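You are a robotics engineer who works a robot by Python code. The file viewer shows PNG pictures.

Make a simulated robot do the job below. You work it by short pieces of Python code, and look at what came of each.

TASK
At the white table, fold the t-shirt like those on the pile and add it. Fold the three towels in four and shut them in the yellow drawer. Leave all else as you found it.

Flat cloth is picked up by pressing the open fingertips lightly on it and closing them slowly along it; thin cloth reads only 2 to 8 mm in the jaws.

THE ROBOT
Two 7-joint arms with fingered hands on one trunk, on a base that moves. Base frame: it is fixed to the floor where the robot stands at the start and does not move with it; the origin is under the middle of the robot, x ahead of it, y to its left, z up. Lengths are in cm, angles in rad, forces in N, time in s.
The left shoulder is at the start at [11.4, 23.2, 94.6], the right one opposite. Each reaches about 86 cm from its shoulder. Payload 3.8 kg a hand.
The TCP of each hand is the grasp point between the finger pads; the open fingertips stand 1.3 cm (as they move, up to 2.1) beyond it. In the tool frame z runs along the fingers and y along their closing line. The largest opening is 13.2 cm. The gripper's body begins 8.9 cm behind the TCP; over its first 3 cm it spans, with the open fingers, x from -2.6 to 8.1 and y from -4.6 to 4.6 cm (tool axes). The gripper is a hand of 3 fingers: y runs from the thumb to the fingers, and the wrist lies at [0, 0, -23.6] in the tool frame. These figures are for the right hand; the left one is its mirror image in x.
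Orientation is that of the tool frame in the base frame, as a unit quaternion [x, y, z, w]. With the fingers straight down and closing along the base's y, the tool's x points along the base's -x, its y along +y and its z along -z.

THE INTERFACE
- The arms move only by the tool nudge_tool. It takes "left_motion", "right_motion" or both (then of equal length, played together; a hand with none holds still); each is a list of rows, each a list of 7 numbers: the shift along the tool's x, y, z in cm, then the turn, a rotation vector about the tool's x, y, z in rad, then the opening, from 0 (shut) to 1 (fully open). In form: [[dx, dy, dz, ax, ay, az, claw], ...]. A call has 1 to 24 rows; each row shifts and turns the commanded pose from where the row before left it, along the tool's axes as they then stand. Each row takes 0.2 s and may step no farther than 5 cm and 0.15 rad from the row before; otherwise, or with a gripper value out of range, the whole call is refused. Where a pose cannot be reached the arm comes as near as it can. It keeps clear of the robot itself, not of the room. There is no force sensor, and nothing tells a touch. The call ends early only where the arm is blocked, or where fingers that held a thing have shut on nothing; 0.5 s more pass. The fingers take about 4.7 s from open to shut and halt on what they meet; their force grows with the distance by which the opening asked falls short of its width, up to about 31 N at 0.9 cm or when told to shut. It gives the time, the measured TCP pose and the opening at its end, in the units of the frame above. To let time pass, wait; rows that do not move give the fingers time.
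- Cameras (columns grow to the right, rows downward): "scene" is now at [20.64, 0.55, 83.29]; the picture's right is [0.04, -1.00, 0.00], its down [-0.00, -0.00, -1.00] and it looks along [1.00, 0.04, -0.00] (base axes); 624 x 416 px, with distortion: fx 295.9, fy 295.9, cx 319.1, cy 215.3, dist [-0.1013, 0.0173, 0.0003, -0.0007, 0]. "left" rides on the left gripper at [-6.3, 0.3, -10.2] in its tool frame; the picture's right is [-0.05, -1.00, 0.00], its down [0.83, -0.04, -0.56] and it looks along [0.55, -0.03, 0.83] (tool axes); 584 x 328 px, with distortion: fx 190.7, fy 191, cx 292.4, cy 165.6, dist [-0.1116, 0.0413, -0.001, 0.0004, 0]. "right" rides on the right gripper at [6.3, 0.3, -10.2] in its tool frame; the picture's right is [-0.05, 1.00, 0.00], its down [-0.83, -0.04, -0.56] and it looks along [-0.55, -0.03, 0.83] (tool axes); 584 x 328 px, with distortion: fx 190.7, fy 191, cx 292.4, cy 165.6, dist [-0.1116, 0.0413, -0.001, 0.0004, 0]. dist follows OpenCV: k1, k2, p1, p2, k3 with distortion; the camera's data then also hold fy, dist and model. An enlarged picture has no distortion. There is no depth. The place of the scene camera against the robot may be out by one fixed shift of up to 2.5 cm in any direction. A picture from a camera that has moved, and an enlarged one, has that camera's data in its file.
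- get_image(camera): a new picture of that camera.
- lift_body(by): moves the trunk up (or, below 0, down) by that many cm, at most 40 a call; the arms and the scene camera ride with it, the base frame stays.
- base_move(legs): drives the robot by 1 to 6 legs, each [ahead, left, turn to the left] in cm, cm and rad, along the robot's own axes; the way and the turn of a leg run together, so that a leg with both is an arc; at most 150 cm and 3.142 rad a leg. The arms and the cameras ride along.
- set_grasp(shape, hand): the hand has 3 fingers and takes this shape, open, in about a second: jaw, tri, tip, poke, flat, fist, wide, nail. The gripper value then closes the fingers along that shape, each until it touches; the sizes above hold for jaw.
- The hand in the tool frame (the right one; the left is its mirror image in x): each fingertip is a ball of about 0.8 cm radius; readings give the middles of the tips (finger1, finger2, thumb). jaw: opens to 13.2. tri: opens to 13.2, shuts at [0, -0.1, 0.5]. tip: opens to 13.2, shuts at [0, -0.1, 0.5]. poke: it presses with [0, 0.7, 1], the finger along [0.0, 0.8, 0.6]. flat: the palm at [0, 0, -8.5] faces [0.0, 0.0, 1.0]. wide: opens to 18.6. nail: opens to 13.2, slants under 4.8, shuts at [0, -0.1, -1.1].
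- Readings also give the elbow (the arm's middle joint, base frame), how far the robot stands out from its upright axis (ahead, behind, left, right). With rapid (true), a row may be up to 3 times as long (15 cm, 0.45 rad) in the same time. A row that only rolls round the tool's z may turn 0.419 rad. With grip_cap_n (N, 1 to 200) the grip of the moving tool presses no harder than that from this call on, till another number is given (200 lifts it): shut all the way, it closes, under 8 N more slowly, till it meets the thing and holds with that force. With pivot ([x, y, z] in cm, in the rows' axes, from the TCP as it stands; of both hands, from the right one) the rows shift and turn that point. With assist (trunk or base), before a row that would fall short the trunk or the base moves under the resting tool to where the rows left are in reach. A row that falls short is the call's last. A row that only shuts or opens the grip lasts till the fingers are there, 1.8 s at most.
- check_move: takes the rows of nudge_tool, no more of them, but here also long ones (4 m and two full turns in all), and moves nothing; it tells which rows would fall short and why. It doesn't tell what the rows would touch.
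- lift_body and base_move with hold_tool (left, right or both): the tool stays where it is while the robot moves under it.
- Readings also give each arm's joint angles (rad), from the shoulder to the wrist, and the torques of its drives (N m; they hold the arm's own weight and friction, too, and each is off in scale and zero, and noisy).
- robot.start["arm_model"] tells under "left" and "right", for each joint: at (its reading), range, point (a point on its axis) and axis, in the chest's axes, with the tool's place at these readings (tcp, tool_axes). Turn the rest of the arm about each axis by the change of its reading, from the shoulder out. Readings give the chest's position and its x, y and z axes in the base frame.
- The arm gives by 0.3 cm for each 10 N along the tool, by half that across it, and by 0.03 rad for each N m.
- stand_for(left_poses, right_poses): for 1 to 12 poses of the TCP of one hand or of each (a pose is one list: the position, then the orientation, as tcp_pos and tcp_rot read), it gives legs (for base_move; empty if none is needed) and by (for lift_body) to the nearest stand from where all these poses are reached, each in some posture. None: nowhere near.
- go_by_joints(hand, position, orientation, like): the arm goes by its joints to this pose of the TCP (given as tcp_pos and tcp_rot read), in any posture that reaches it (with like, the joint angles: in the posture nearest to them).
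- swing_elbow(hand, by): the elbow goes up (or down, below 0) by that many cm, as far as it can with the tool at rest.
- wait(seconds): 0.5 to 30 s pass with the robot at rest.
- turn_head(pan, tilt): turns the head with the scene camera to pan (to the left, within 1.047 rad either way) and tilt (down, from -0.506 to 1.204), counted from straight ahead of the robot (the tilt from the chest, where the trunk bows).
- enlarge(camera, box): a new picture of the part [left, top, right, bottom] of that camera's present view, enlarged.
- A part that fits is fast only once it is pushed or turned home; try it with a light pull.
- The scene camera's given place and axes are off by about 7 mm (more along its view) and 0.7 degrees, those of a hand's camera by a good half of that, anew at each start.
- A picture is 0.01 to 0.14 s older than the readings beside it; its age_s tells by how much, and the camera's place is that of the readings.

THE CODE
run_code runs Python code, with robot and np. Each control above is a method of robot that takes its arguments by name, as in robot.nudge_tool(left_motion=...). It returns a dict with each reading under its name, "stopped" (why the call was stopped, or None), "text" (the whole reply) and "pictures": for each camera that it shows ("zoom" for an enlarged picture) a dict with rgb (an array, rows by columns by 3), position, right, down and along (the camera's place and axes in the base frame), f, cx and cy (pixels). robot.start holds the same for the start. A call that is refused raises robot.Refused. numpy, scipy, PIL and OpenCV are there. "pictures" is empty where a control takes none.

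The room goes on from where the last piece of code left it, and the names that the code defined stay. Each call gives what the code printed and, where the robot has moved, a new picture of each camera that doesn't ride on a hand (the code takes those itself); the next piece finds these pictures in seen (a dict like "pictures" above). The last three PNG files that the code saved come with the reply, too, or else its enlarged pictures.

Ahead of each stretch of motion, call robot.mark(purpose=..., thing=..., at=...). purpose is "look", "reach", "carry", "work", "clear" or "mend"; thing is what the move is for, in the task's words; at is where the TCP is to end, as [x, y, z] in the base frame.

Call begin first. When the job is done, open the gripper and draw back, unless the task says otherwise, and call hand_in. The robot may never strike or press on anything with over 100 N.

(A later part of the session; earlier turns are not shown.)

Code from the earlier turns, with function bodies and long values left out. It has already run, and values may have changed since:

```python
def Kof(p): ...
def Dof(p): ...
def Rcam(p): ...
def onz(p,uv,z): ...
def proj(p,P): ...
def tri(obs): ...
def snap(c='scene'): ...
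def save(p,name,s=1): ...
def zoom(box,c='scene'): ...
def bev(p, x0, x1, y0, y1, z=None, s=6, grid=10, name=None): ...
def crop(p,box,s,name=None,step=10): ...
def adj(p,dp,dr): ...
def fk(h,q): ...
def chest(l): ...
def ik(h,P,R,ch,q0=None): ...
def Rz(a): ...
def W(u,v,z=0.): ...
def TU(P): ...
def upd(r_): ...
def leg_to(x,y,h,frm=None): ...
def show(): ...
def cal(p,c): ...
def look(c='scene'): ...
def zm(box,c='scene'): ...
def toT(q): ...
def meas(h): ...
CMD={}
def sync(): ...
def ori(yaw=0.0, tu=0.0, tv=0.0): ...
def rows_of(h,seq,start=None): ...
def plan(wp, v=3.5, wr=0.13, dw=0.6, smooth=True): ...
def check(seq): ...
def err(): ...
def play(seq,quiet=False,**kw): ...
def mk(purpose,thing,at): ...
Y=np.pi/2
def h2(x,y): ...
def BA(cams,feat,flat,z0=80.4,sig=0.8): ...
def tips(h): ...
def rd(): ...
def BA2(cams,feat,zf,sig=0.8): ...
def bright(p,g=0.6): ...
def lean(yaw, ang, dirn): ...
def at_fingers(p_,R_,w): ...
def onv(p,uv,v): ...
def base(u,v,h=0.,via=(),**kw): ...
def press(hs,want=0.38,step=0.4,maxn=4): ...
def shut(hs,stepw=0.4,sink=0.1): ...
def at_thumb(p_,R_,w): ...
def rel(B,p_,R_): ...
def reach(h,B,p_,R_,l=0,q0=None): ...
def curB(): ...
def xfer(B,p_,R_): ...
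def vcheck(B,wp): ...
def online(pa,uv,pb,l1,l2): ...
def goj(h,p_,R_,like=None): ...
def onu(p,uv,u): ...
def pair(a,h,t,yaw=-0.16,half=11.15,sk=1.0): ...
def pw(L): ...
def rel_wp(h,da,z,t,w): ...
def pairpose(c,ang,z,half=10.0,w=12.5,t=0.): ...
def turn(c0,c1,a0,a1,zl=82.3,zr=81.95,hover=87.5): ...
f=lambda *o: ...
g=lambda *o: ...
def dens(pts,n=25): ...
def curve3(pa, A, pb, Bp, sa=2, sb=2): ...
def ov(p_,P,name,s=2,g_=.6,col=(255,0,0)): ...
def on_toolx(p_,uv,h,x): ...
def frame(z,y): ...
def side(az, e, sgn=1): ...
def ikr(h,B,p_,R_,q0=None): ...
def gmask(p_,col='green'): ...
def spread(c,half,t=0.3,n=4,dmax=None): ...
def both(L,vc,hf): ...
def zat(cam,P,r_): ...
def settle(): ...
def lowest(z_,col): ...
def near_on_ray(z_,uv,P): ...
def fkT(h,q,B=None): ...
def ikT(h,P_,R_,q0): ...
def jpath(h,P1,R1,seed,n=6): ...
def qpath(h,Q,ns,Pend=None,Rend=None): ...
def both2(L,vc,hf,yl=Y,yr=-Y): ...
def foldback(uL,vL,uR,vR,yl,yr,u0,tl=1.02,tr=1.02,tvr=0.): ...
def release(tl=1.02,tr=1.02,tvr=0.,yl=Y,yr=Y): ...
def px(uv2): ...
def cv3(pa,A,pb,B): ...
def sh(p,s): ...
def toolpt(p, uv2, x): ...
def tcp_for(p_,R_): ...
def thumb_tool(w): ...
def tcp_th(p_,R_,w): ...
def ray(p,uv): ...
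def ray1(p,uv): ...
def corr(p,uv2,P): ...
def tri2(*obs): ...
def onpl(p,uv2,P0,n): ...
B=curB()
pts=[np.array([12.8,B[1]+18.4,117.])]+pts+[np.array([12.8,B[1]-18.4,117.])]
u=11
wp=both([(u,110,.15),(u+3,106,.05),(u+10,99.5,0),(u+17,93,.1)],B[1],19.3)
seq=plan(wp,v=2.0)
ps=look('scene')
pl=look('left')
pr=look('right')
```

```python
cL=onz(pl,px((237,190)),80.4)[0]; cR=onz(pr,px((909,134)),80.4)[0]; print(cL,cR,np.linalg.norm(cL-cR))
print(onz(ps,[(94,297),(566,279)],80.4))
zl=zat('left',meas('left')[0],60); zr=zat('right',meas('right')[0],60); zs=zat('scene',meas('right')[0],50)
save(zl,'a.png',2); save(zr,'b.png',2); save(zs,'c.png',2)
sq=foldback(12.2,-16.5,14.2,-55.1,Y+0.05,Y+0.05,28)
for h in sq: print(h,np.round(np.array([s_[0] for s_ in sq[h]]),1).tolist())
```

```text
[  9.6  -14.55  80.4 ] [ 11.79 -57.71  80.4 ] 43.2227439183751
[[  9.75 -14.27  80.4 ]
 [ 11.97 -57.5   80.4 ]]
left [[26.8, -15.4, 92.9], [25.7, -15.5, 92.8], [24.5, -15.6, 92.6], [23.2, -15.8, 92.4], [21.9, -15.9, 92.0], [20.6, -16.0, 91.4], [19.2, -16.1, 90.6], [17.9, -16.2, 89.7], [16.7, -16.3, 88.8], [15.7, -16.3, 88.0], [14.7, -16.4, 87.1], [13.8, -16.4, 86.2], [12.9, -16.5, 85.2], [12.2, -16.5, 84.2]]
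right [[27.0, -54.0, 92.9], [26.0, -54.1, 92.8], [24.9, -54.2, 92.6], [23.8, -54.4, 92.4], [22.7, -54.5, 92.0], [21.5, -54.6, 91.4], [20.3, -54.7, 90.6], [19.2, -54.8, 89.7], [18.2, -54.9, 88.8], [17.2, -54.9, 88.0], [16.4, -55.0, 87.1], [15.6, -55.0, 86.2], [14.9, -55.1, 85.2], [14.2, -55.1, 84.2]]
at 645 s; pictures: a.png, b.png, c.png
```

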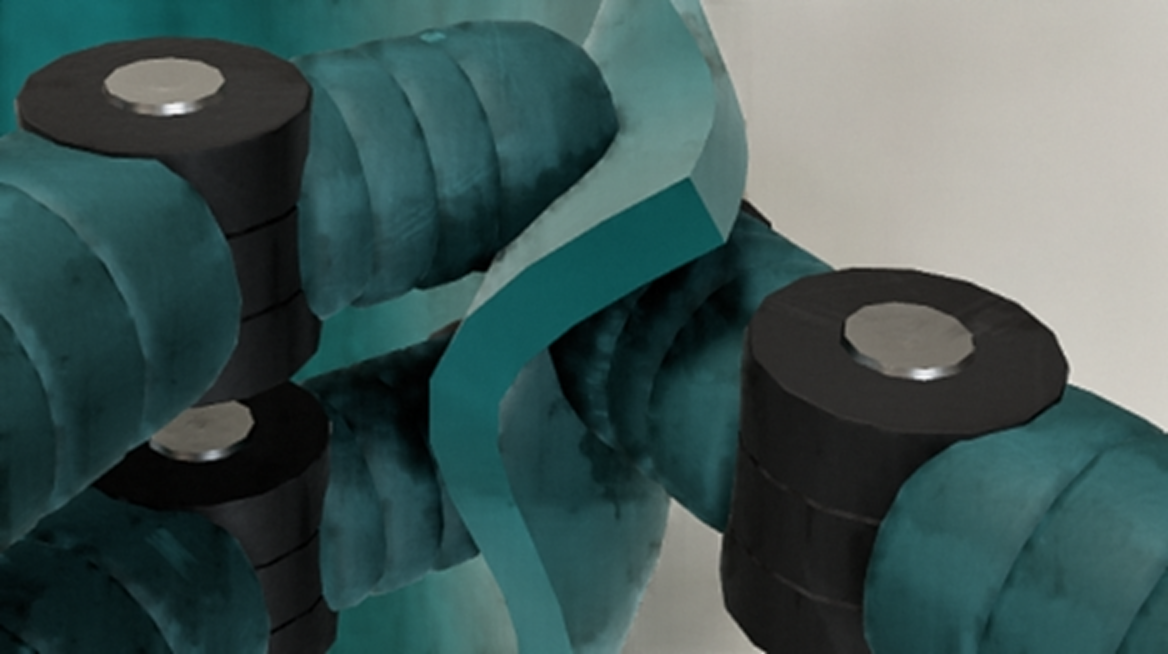

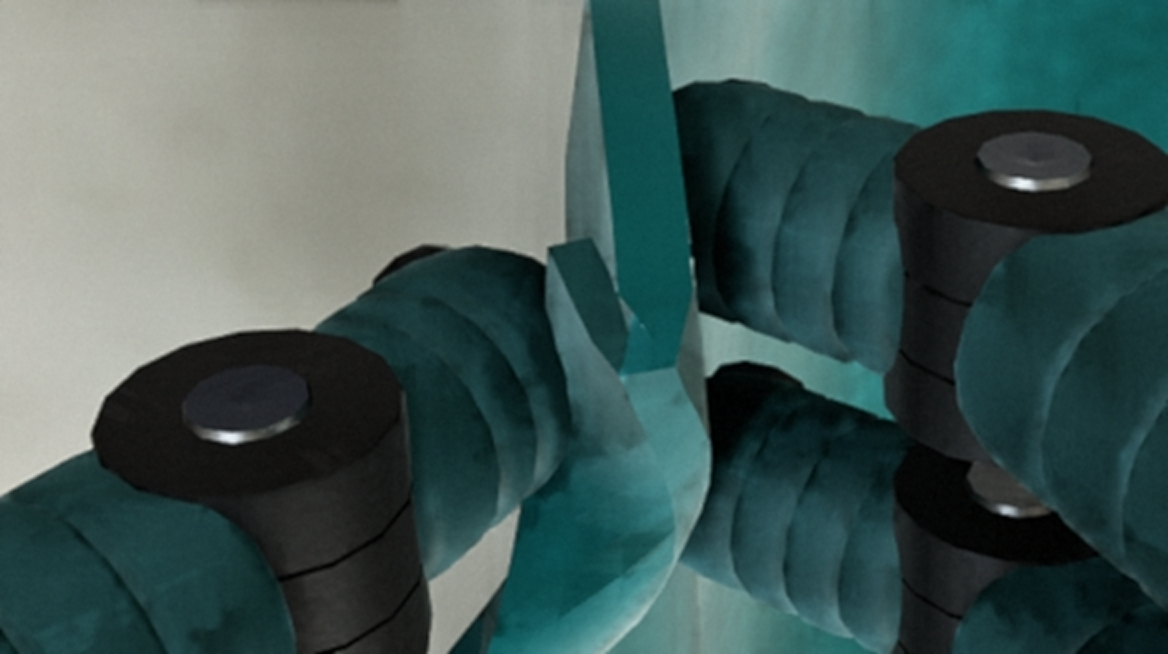

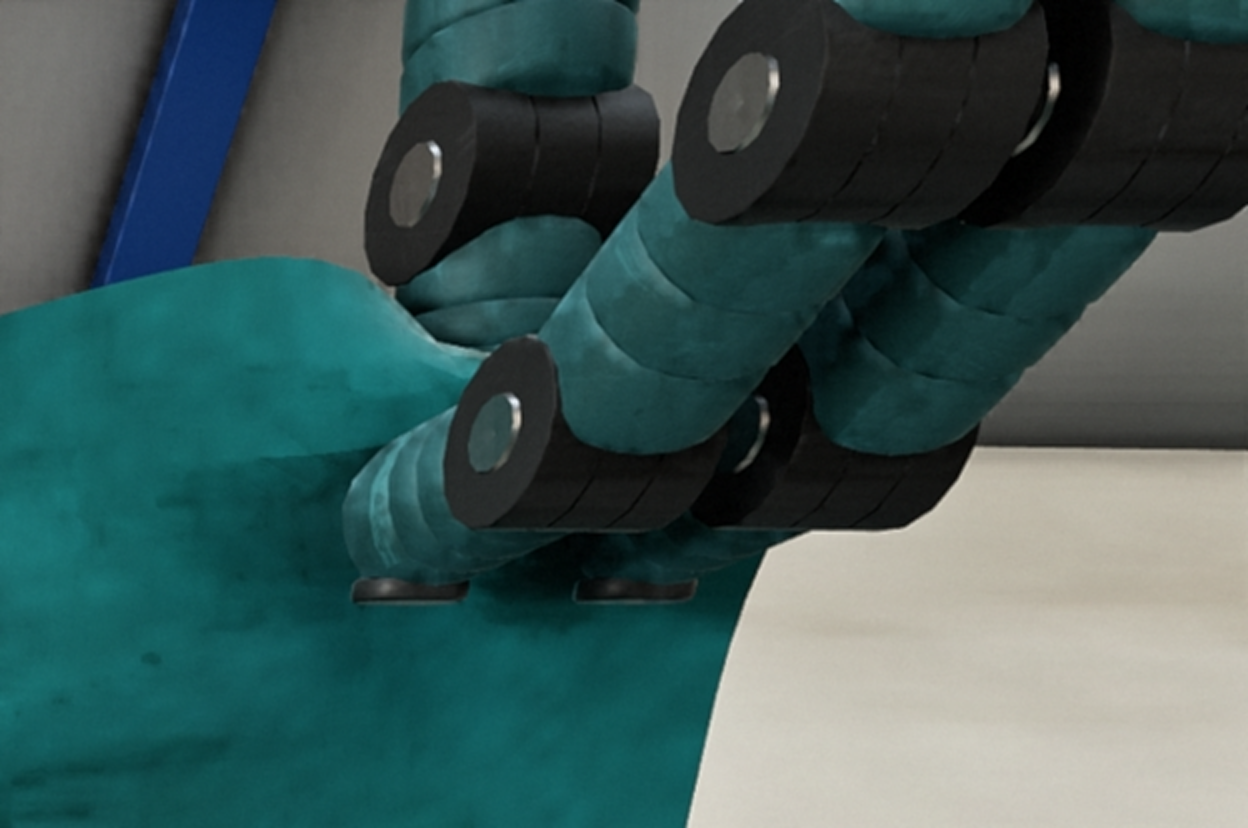

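```python
sq=foldback(11.95,-16.8,14.8,-55.5,Y+0.05,Y+0.05,28)
if 'every row' in str(check(sq)):
    mk('work','teal towel',(11.95,-16.8,84.2))
    play(sq)
    ps=look('scene'); pl=look('left'); pr=look('right')
    save(ps,'a.png',2); save(pl,'b.png',2); save(pr,'c.png',2)
```

```text
check: every row is in reach
left fingertips at the last pose, as now bent (base frame): [[77.0, 14.2, 83.5], [77.0, 11.8, 83.5], [77.4, 13.0, 84.6]]
right fingertips at the last pose, as now bent (base frame): [[77.4, -27.0, 83.2], [77.4, -24.6, 83.1], [78.2, -25.8, 84.7]]
rows 15 {'left': ([-0.04, -0.02, 0.03], 0.003, 0.58), 'right': ([-0.04, -0.06, -0.07], 0.001, 0.78)}
at 649 s; pictures: scene, a.png, b.png, c.png
```

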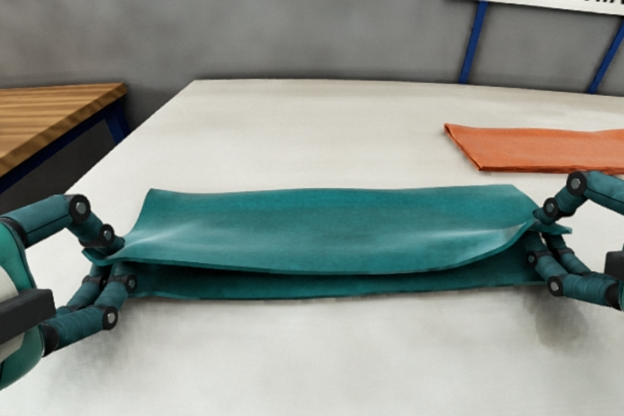

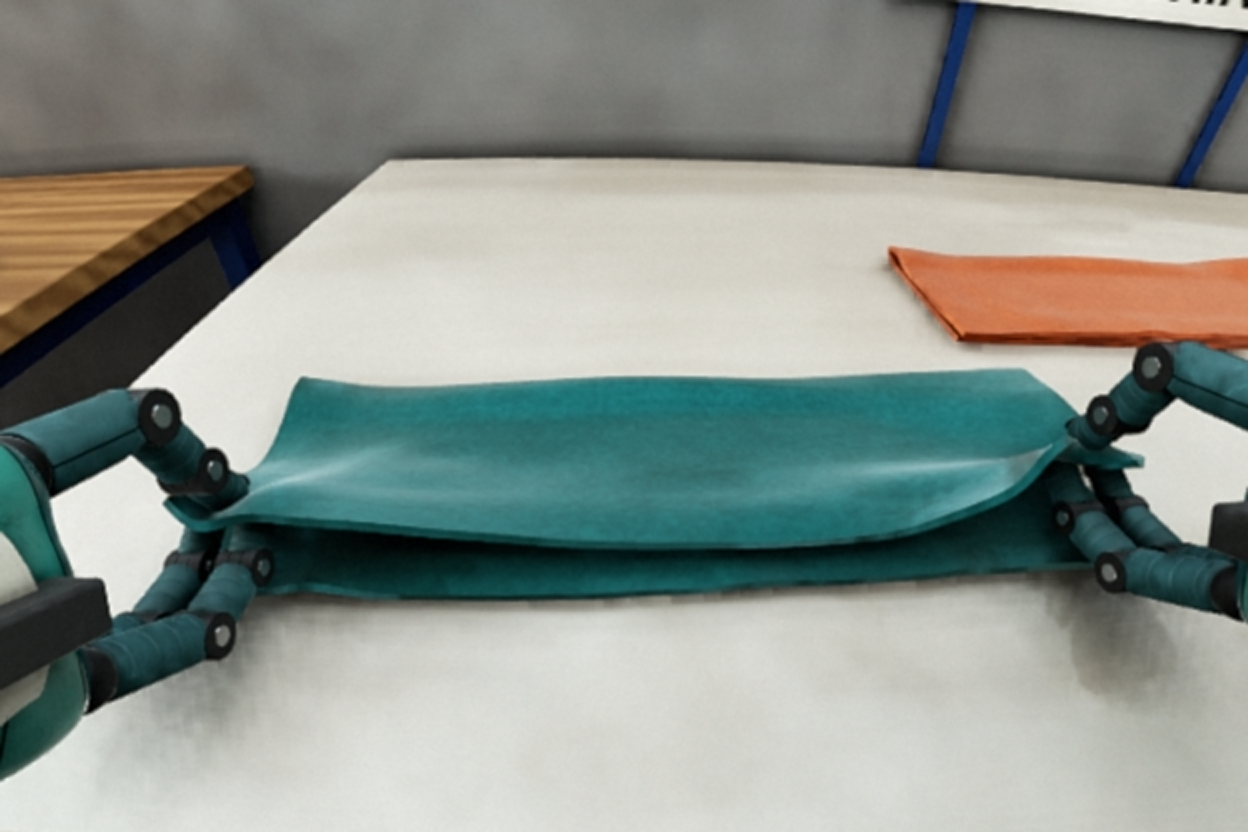

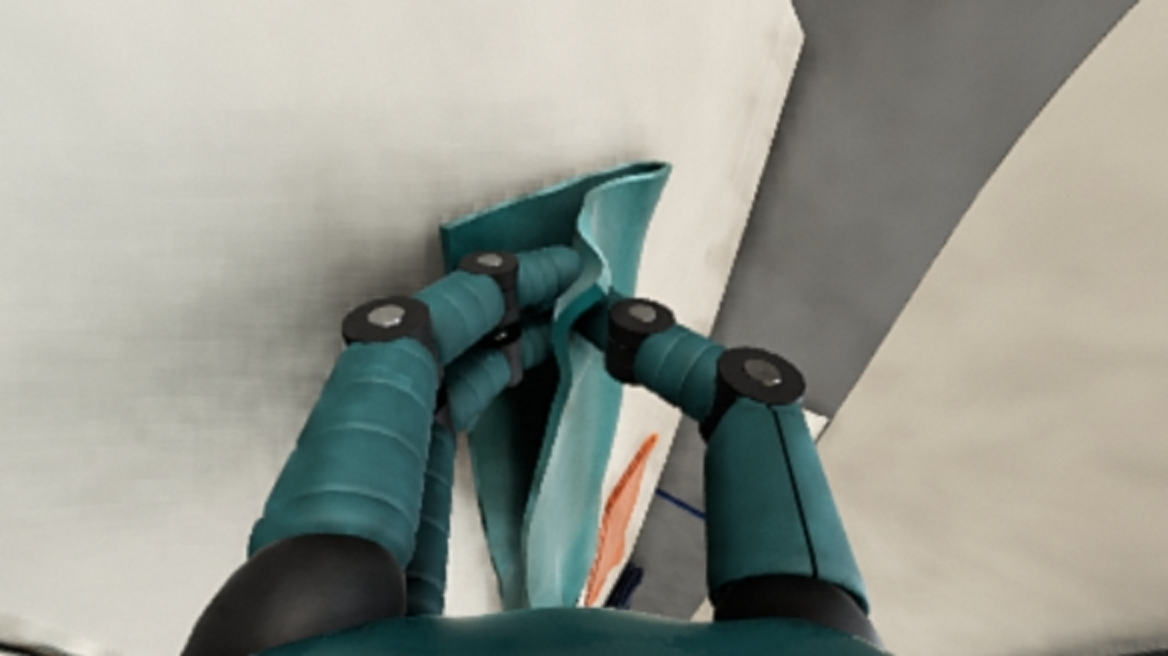

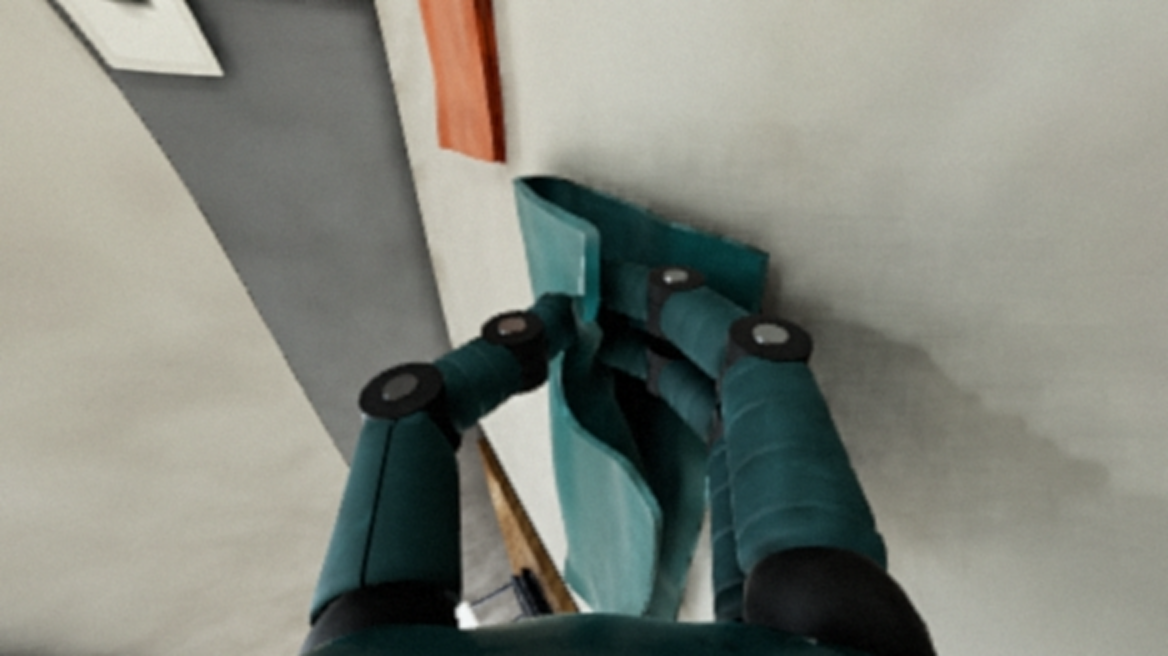

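```python
sq=release(1.02,1.02,0.0,Y+0.05,Y+0.05)
for h in sq: print(h,[(np.round(s_[0],1).tolist(),round(float(s_[2]),1),round(float(np.arccos(-s_[1][2,2])),2)) for s_ in sq[h]])
c=check(sq)
print(onz(pl,px((443,228)),80.5), onz(pr,px((768,252)),80.5))
```

```text
left [([12.0, -16.8, 84.2], 0.6, 1.01), ([12.0, -16.8, 84.2], 1.1, 1.0), ([12.0, -16.8, 84.3], 1.7, 1.0), ([12.0, -16.8, 84.3], 2.3, 0.99), ([11.9, -16.8, 84.4], 2.8, 0.98), ([11.0, -16.8, 84.4], 3.0, 0.91), ([9.1, -16.6, 84.5], 3.2, 0.84), ([7.3, -16.5, 84.6], 3.4, 0.78), ([6.4, -16.3, 84.7], 3.7, 0.71), ([6.2, -15.7, 86.3], 4.1, 0.61), ([6.0, -14.9, 89.4], 4.6, 0.52), ([6.0, -13.8, 93.2], 5.0, 0.42)]
right [([14.8, -55.5, 84.2], 0.6, 1.01), ([14.8, -55.5, 84.2], 1.1, 1.0), ([14.8, -55.5, 84.3], 1.7, 1.0), ([14.8, -55.5, 84.3], 2.3, 0.99), ([14.8, -55.5, 84.4], 2.8, 0.98), ([13.9, -55.5, 84.4], 3.0, 0.91), ([12.0, -55.7, 84.5], 3.2, 0.84), ([10.1, -55.8, 84.6], 3.4, 0.78), ([9.3, -56.0, 84.7], 3.7, 0.71), ([9.0, -56.6, 86.3], 4.1, 0.61), ([8.9, -57.4, 89.4], 4.6, 0.52), ([8.8, -58.5, 93.2], 5.0, 0.42)]
check: left hand would fall short: row 8, 9, 10, 11, 12 (row 8: joint 4 at its end (1 is at the shoulder); short by 1.7 cm and 0.052 rad; the last pose is in reach with the trunk moved by -25.0 cm; with assist the robot looks for a place from which the rows are in reach)
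right hand would fall short: row 9, 10, 11, 12 (row 9: joint 4, 7 at its end (1 is at the shoulder); short by 0.7 cm and 0.035 rad; another posture of the arm reaches the last pose; with assist the robot looks for a place from which the rows are in reach)
left fingertips at the last pose, as now bent (base frame): [[70.8, 17.6, 92.7], [70.8, 15.2, 92.6], [71.8, 16.4, 93.4]]
right fingertips at the last pose, as now bent (base frame): [[70.7, -29.6, 92.5], [70.8, -27.2, 92.4], [72.3, -28.4, 93.4]]
[[ 10.06 -14.53  80.5 ]] [[ 11.39 -58.04  80.5 ]]
at 649 s; pictures: scene
```

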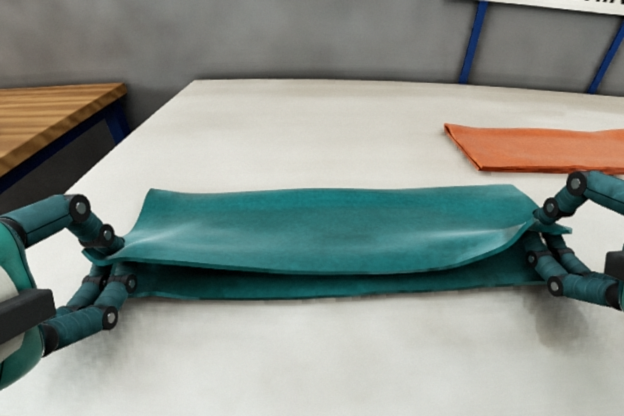

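```python
def rel2(h,sg,yaw):
    p=CMD[h][0].copy(); L=[]
    for du,dv,dz,t,w in [(0,0,0.05,1.0,1.4),(0,0,0.15,0.98,2.8),(-1.6,1.8,0.2,0.88,3.1),(-3.0,4.6,0.4,0.75,3.5),(-3.2,6.2,3.5,0.6,4.2),(-2.0,6.5,10,0.4,5.0)]:
        L.append((p+[du,sg*dv,dz],ori(yaw,t),w))
    return L
sq=plan({'left':rel2('left',1,Y+0.05),'right':rel2('right',-1,Y+0.05)},v=2.2,dw=0.55)
print(len(sq['left']))
if 'every row' in str(check(sq)):
    mk('clear','teal towel',tuple(sq['left'][-1][0]))
    play(sq)
    ps=look('scene')
    im=bev(ps,0,40,-65,-5,z=80.9,s=14,grid=5,name='a.png'); save(ps,'b.png',2)
```

```text
13
check: left hand would fall short: row 8, 9, 10, 11, 12, 13 (row 8: joint 4 at its end (1 is at the shoulder); short by 1.8 cm and 0.07 rad; another posture of the arm reaches the last pose; with assist the robot looks for a place from which the rows are in reach)
left fingertips at the last pose, as now bent (base frame): [[75.0, 20.8, 93.7], [75.0, 18.4, 93.6], [76.0, 19.6, 94.4]]
right fingertips at the last pose, as now bent (base frame): [[74.5, -33.4, 93.5], [74.5, -31.0, 93.4], [76.1, -32.2, 94.3]]
at 649 s; pictures: scene
```

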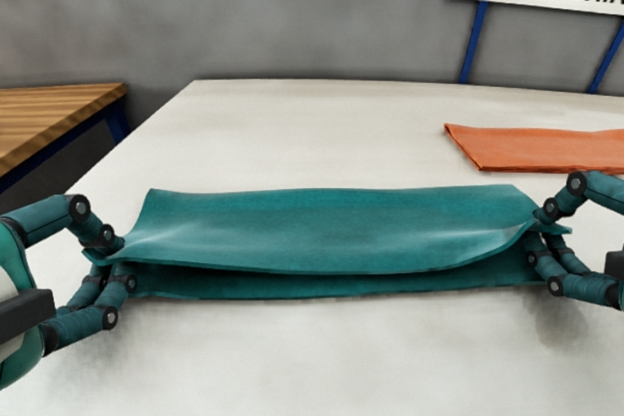

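```python
def rel2(h,sg,yaw):
    p=CMD[h][0].copy(); L=[]
    for du,dv,dz,t,dy,w in [(0,0,0.05,1.02,0,1.4),(0,0,0.15,1.02,0.03,2.8),(-1.2,2.0,0.3,1.0,0.15,3.1),(-2.2,5.0,0.6,0.95,0.3,3.5),(-2.0,7.5,3.0,0.85,0.45,4.2),(1.5,9,9,0.65,0.55,5.0)]:
        L.append((p+[du,sg*dv,dz],ori(yaw-sg*dy,t) if False else Rz(-sg*dy)@ori(yaw,t),w))
    return L
sq=plan({'left':rel2('left',1,Y+0.05),'right':rel2('right',-1,Y+0.05)},v=2.2,dw=0.55)
print(len(sq['left']))
if 'every row' in str(check(sq)):
    mk('clear','teal towel',tuple(sq['left'][-1][0]))
    play(sq)
    ps=look('scene')
    im=bev(ps,0,40,-65,-5,z=80.9,s=14,grid=5,name='a.png'); save(ps,'b.png',2)
```

```text
13
check: every row is in reach
left fingertips at the last pose, as now bent (base frame): [[79.4, 23.1, 92.6], [78.2, 21.0, 92.6], [79.5, 21.7, 93.5]]
right fingertips at the last pose, as now bent (base frame): [[78.8, -36.2, 92.4], [77.5, -34.1, 92.3], [79.3, -34.4, 93.6]]
rows 13 {'left': ([-0.03, 0.01, 0.08], 0.004, 4.95), 'right': ([-0.03, -0.04, 0.01], 0.002, 4.9)}
at 652 s; pictures: scene, a.png, b.png
```

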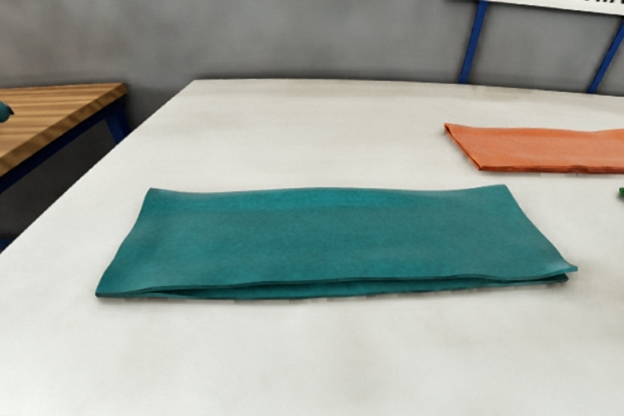

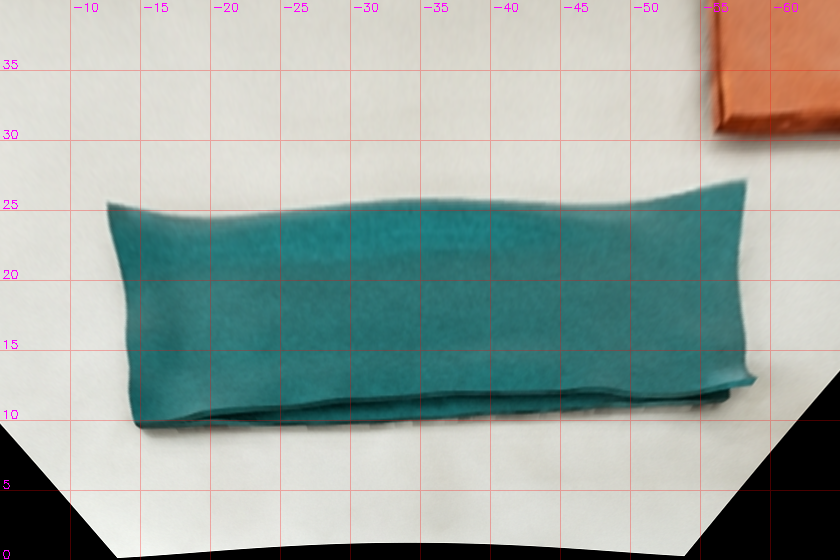

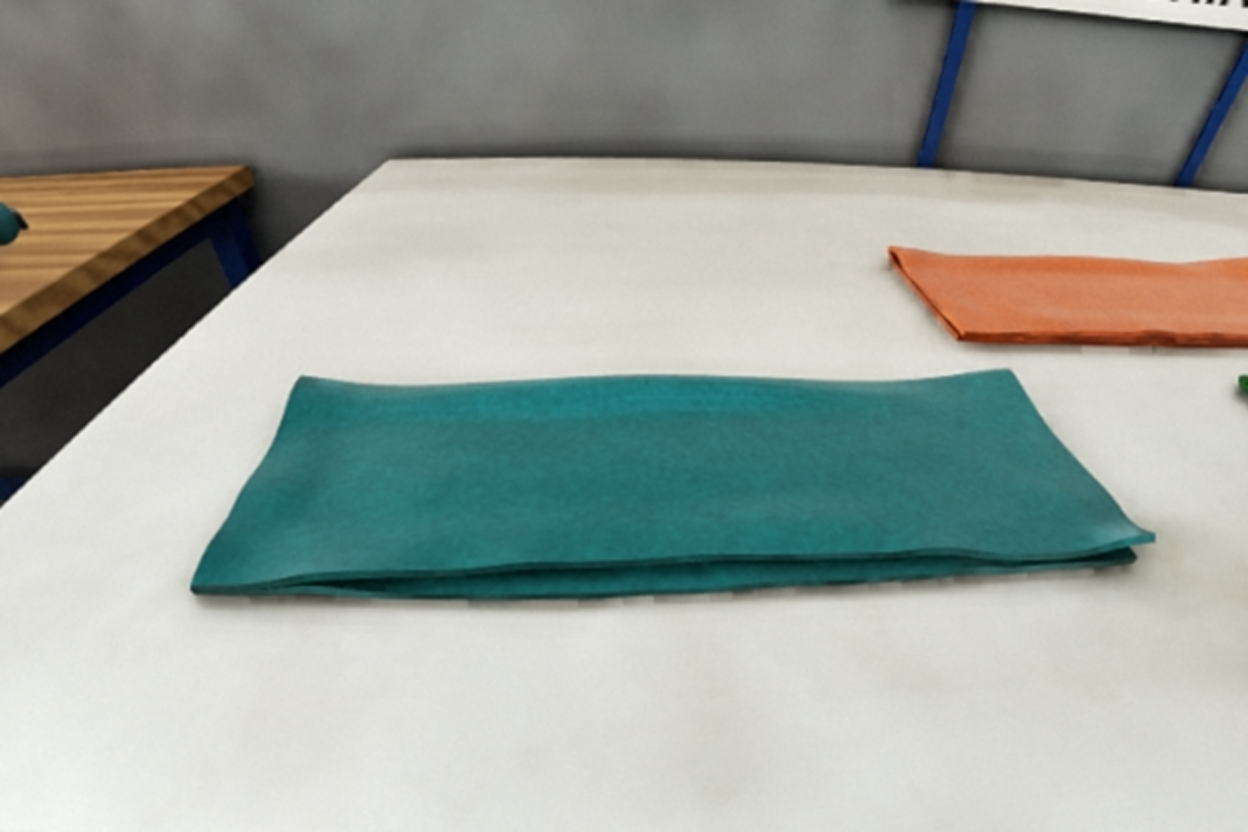

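```python
RP=ori(np.pi+0.05)
Pc=np.array([18.0,-36.1,87.0])
wp={'left':[(np.array([18,-20,94.]),ori(2.1,0.3),7.5),(np.array([18,-33,91.5]),ori(2.95,0.05),10.0),(Pc,RP,10.5)]}
seq=plan(wp,v=2.5,wr=0.145,dw=0.55); print(len(seq['left']))
if 'every row' in str(check(seq)):
    mk('reach','teal towel',(18,-36.1,82.4))
    play(seq)
    pl=look('left'); ps=look('scene')
    im=bev(pl,0,40,-65,-5,z=80.9,s=14,grid=5,name='a.png'); save(pl,'b.png',2); print(tips('left'))
```

```text
16
check: every row is in reach
left fingertips at the last pose, as now bent (base frame): [[80.8, -9.9, 86.6], [83.2, -9.9, 86.6], [82.0, -3.2, 86.7]]
rows 16 {'left': ([0.01, 0.0, 0.07], 0.007, 10.36), 'right': ([-0.03, -0.01, 0.04], 0.003, 4.9)}
[[ 17.17 -42.17  86.5 ]
 [ 19.54 -42.01  86.41]
 [ 17.67 -29.91  86.73]]
at 656 s; pictures: scene, a.png, b.png
```

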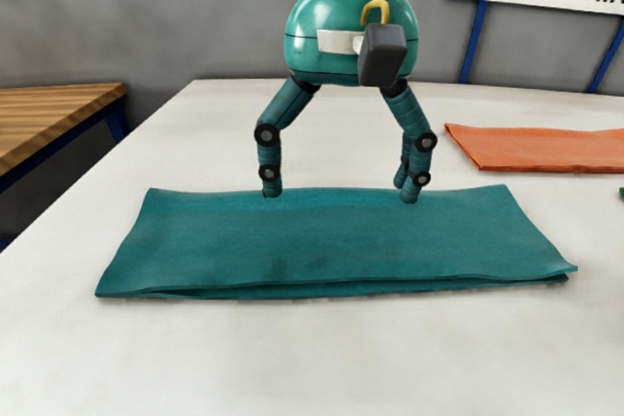

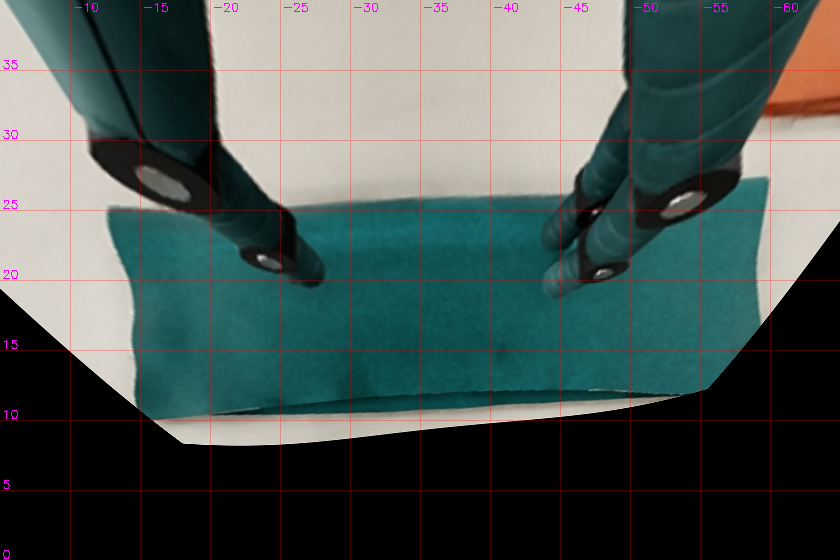

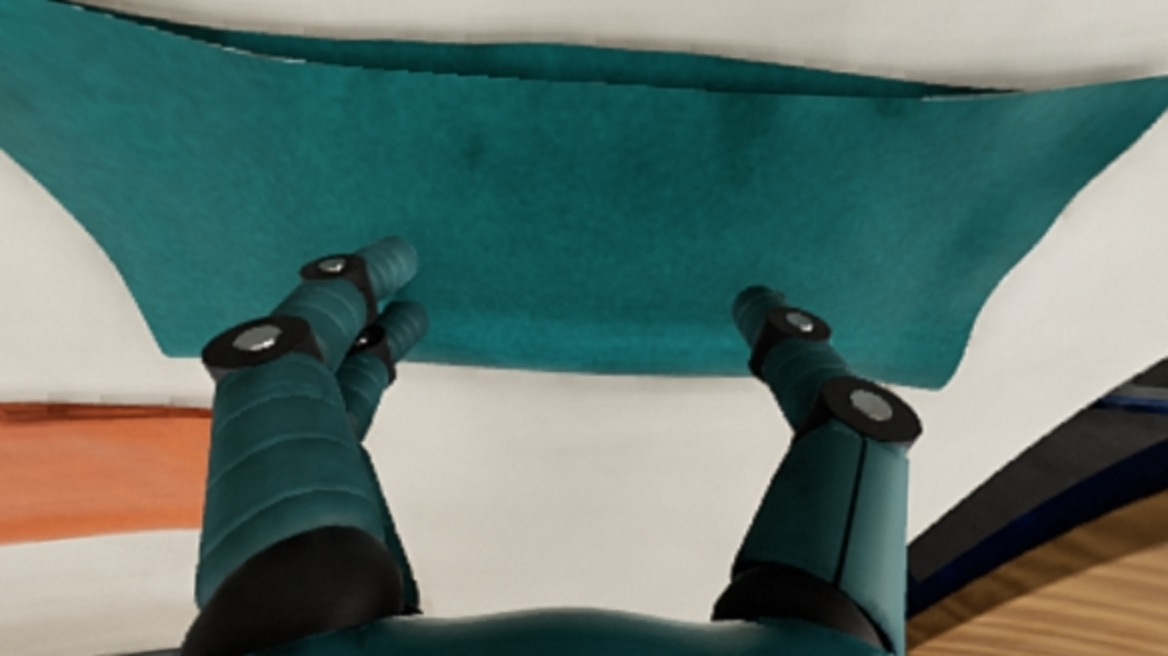

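```python
RP=ori(np.pi+0.05,0.0,-0.015); print(RP)
sync()
play(plan({'left':[(np.array([18.0,-36.4,82.6]),RP,10.5)]},v=1.5))
print(tips('left'))
press(['left'],want=0.35,step=0.35,maxn=5)
print(tips('left'), CMD['left'][0])
zs=zat('scene',(16,-36.4,82),120); save(zs,'a.png',2)
```

```text
[[ 1.    0.05  0.  ]
 [ 0.05 -1.   -0.01]
 [-0.    0.01 -1.  ]]
rows 3 {'left': ([-0.05, -0.02, 0.01], 0.008, 10.36), 'right': ([-0.02, -0.0, -0.03], 0.003, 4.9)}
[[ 17.05 -42.5   82.16]
 [ 19.43 -42.35  82.04]
 [ 17.66 -30.24  82.16]]
 dz {'left': 0.01} z {'left': 82.61}
 dz {'left': 0.18} z {'left': 82.43}
 dz {'left': 0.24} z {'left': 82.32}
[[ 17.09 -42.5   81.88]
 [ 19.44 -42.37  81.92]
 [ 17.7  -30.27  81.88]] [ 18.   -36.4   82.08]
at 658 s; pictures: scene, a.png
```

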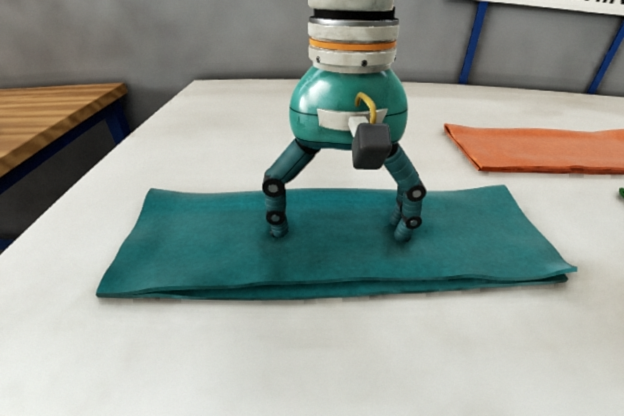

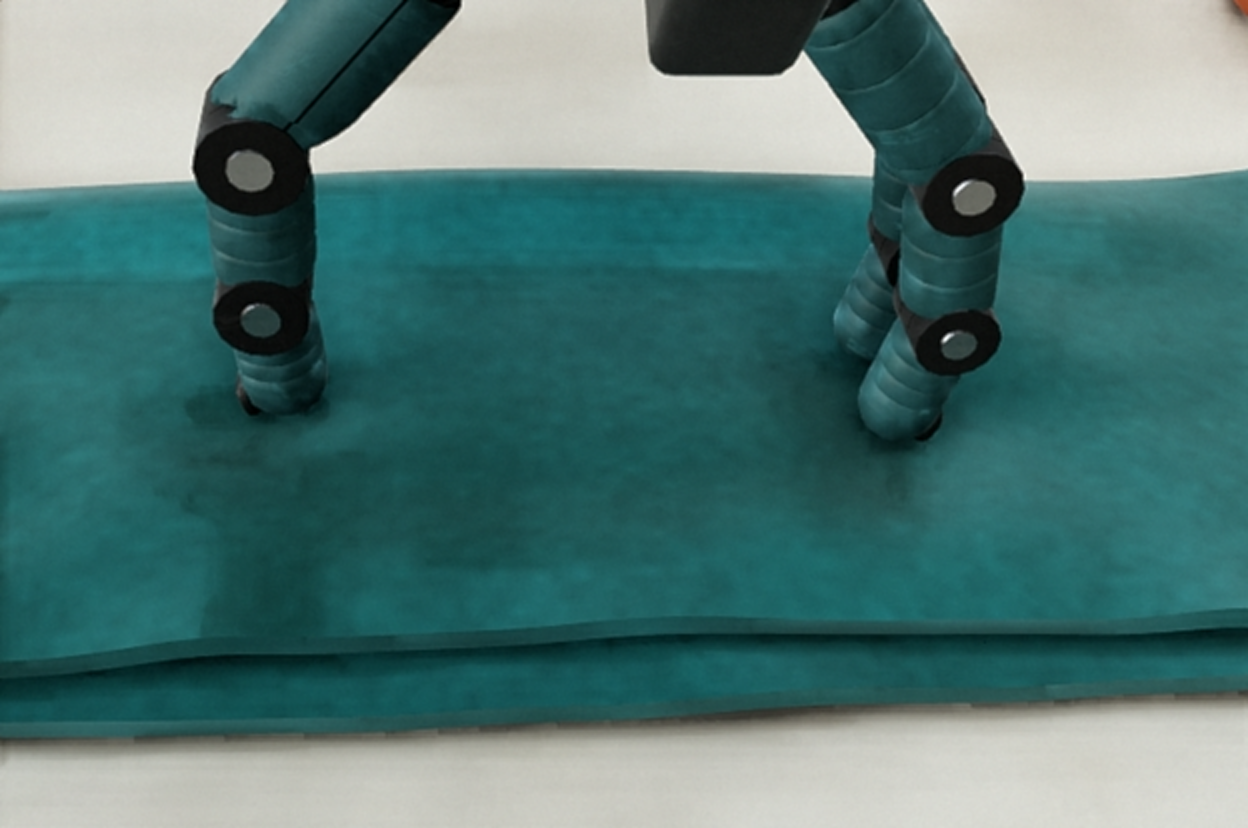

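```python
mk('work','teal towel',(18,-36.4,82.0))
p0=CMD['left'][0].copy(); R0=CMD['left'][1].copy()
ws=np.arange(10.1,5.4,-0.4)
play({'left':[(p0+[0,0,-0.08*min(1,(i+1)/3)],R0,float(w_)) for i,w_ in enumerate(ws)]})
print(tips('left'), meas('left')[0]-CMD['left'][0])
zs=zat('scene',(16,-36.4,82),120); save(zs,'a.png',2); pl=look('left'); save(pl,'b.png',2)
```

```text
rows 12 {'left': ([-0.02, -0.09, 0.24], 0.006, 2.52), 'right': ([-0.04, -0.0, 0.0], 0.002, 4.9)}
[[ 16.85 -38.24  81.92]
 [ 19.28 -38.11  81.86]
 [ 17.96 -35.03  82.13]] [-0.02 -0.09  0.24]
at 664 s; pictures: scene, a.png, b.png
```

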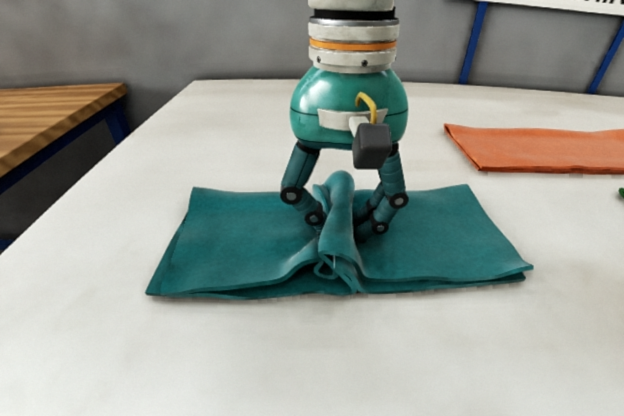

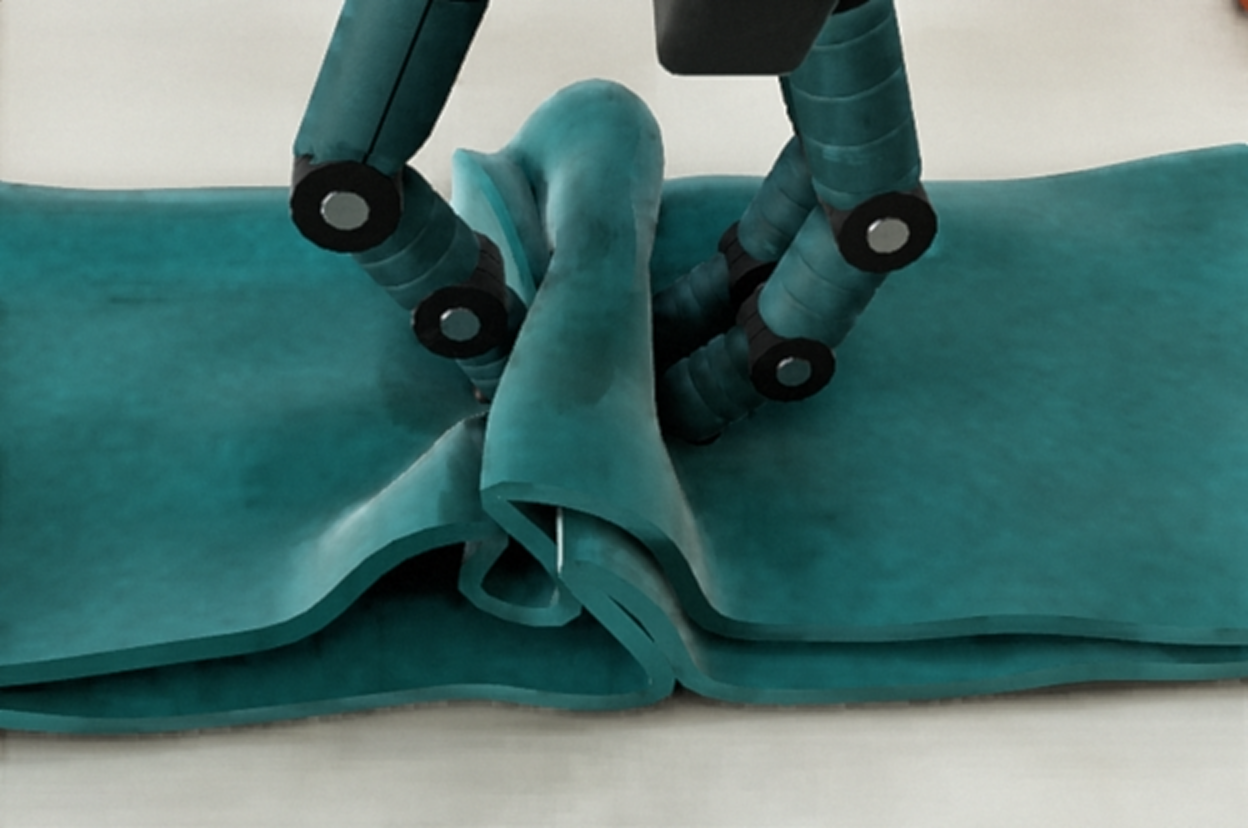

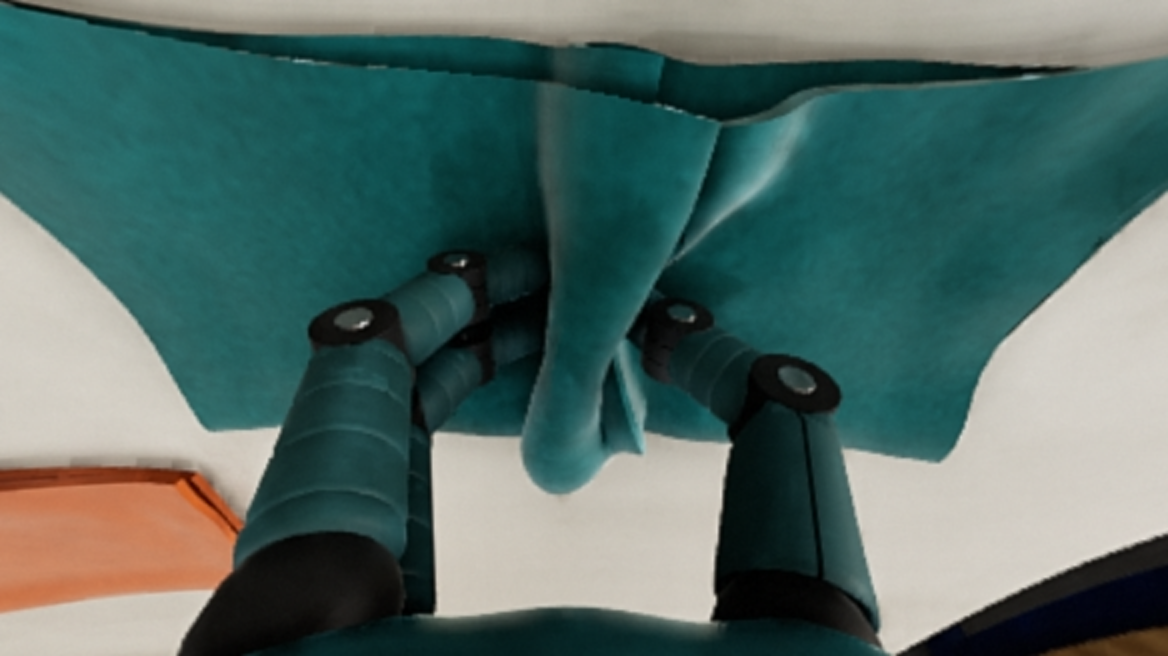

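```python
p0=CMD['left'][0].copy()
play({'left':[(p0,R0,w_) for w_ in (2.0,1.0,0.0,0.0)]})
print(tips('left'))
PU=np.array([18.0,-36.4,107.])
mk('work','teal towel',tuple(PU))
play(plan({'left':[(p0+[0,0,2.5],R0,0.0),(PU,R0,0.0)]},v=1.8))
print(tips('left'))
ps=look('scene'); pl=look('left'); pr=look('right')
save(ps,'a.png',2); save(pl,'b.png',2); save(pr,'c.png',2)
```

```text
rows 4 {'left': ([0.0, -0.11, 0.24], 0.006, 1.88), 'right': ([-0.03, -0.01, -0.02], 0.002, 4.9)}
[[ 16.87 -37.93  81.89]
 [ 19.21 -37.89  81.85]
 [ 17.9  -35.33  82.14]]
rows 14 {'left': ([0.15, 0.04, 0.07], 0.006, 1.83), 'right': ([-0.01, -0.01, -0.07], 0.004, 4.9)}
[[ 17.02 -37.78 106.72]
 [ 19.36 -37.74 106.68]
 [ 18.06 -35.18 106.97]]
at 670 s; pictures: scene, a.png, b.png, c.png
```

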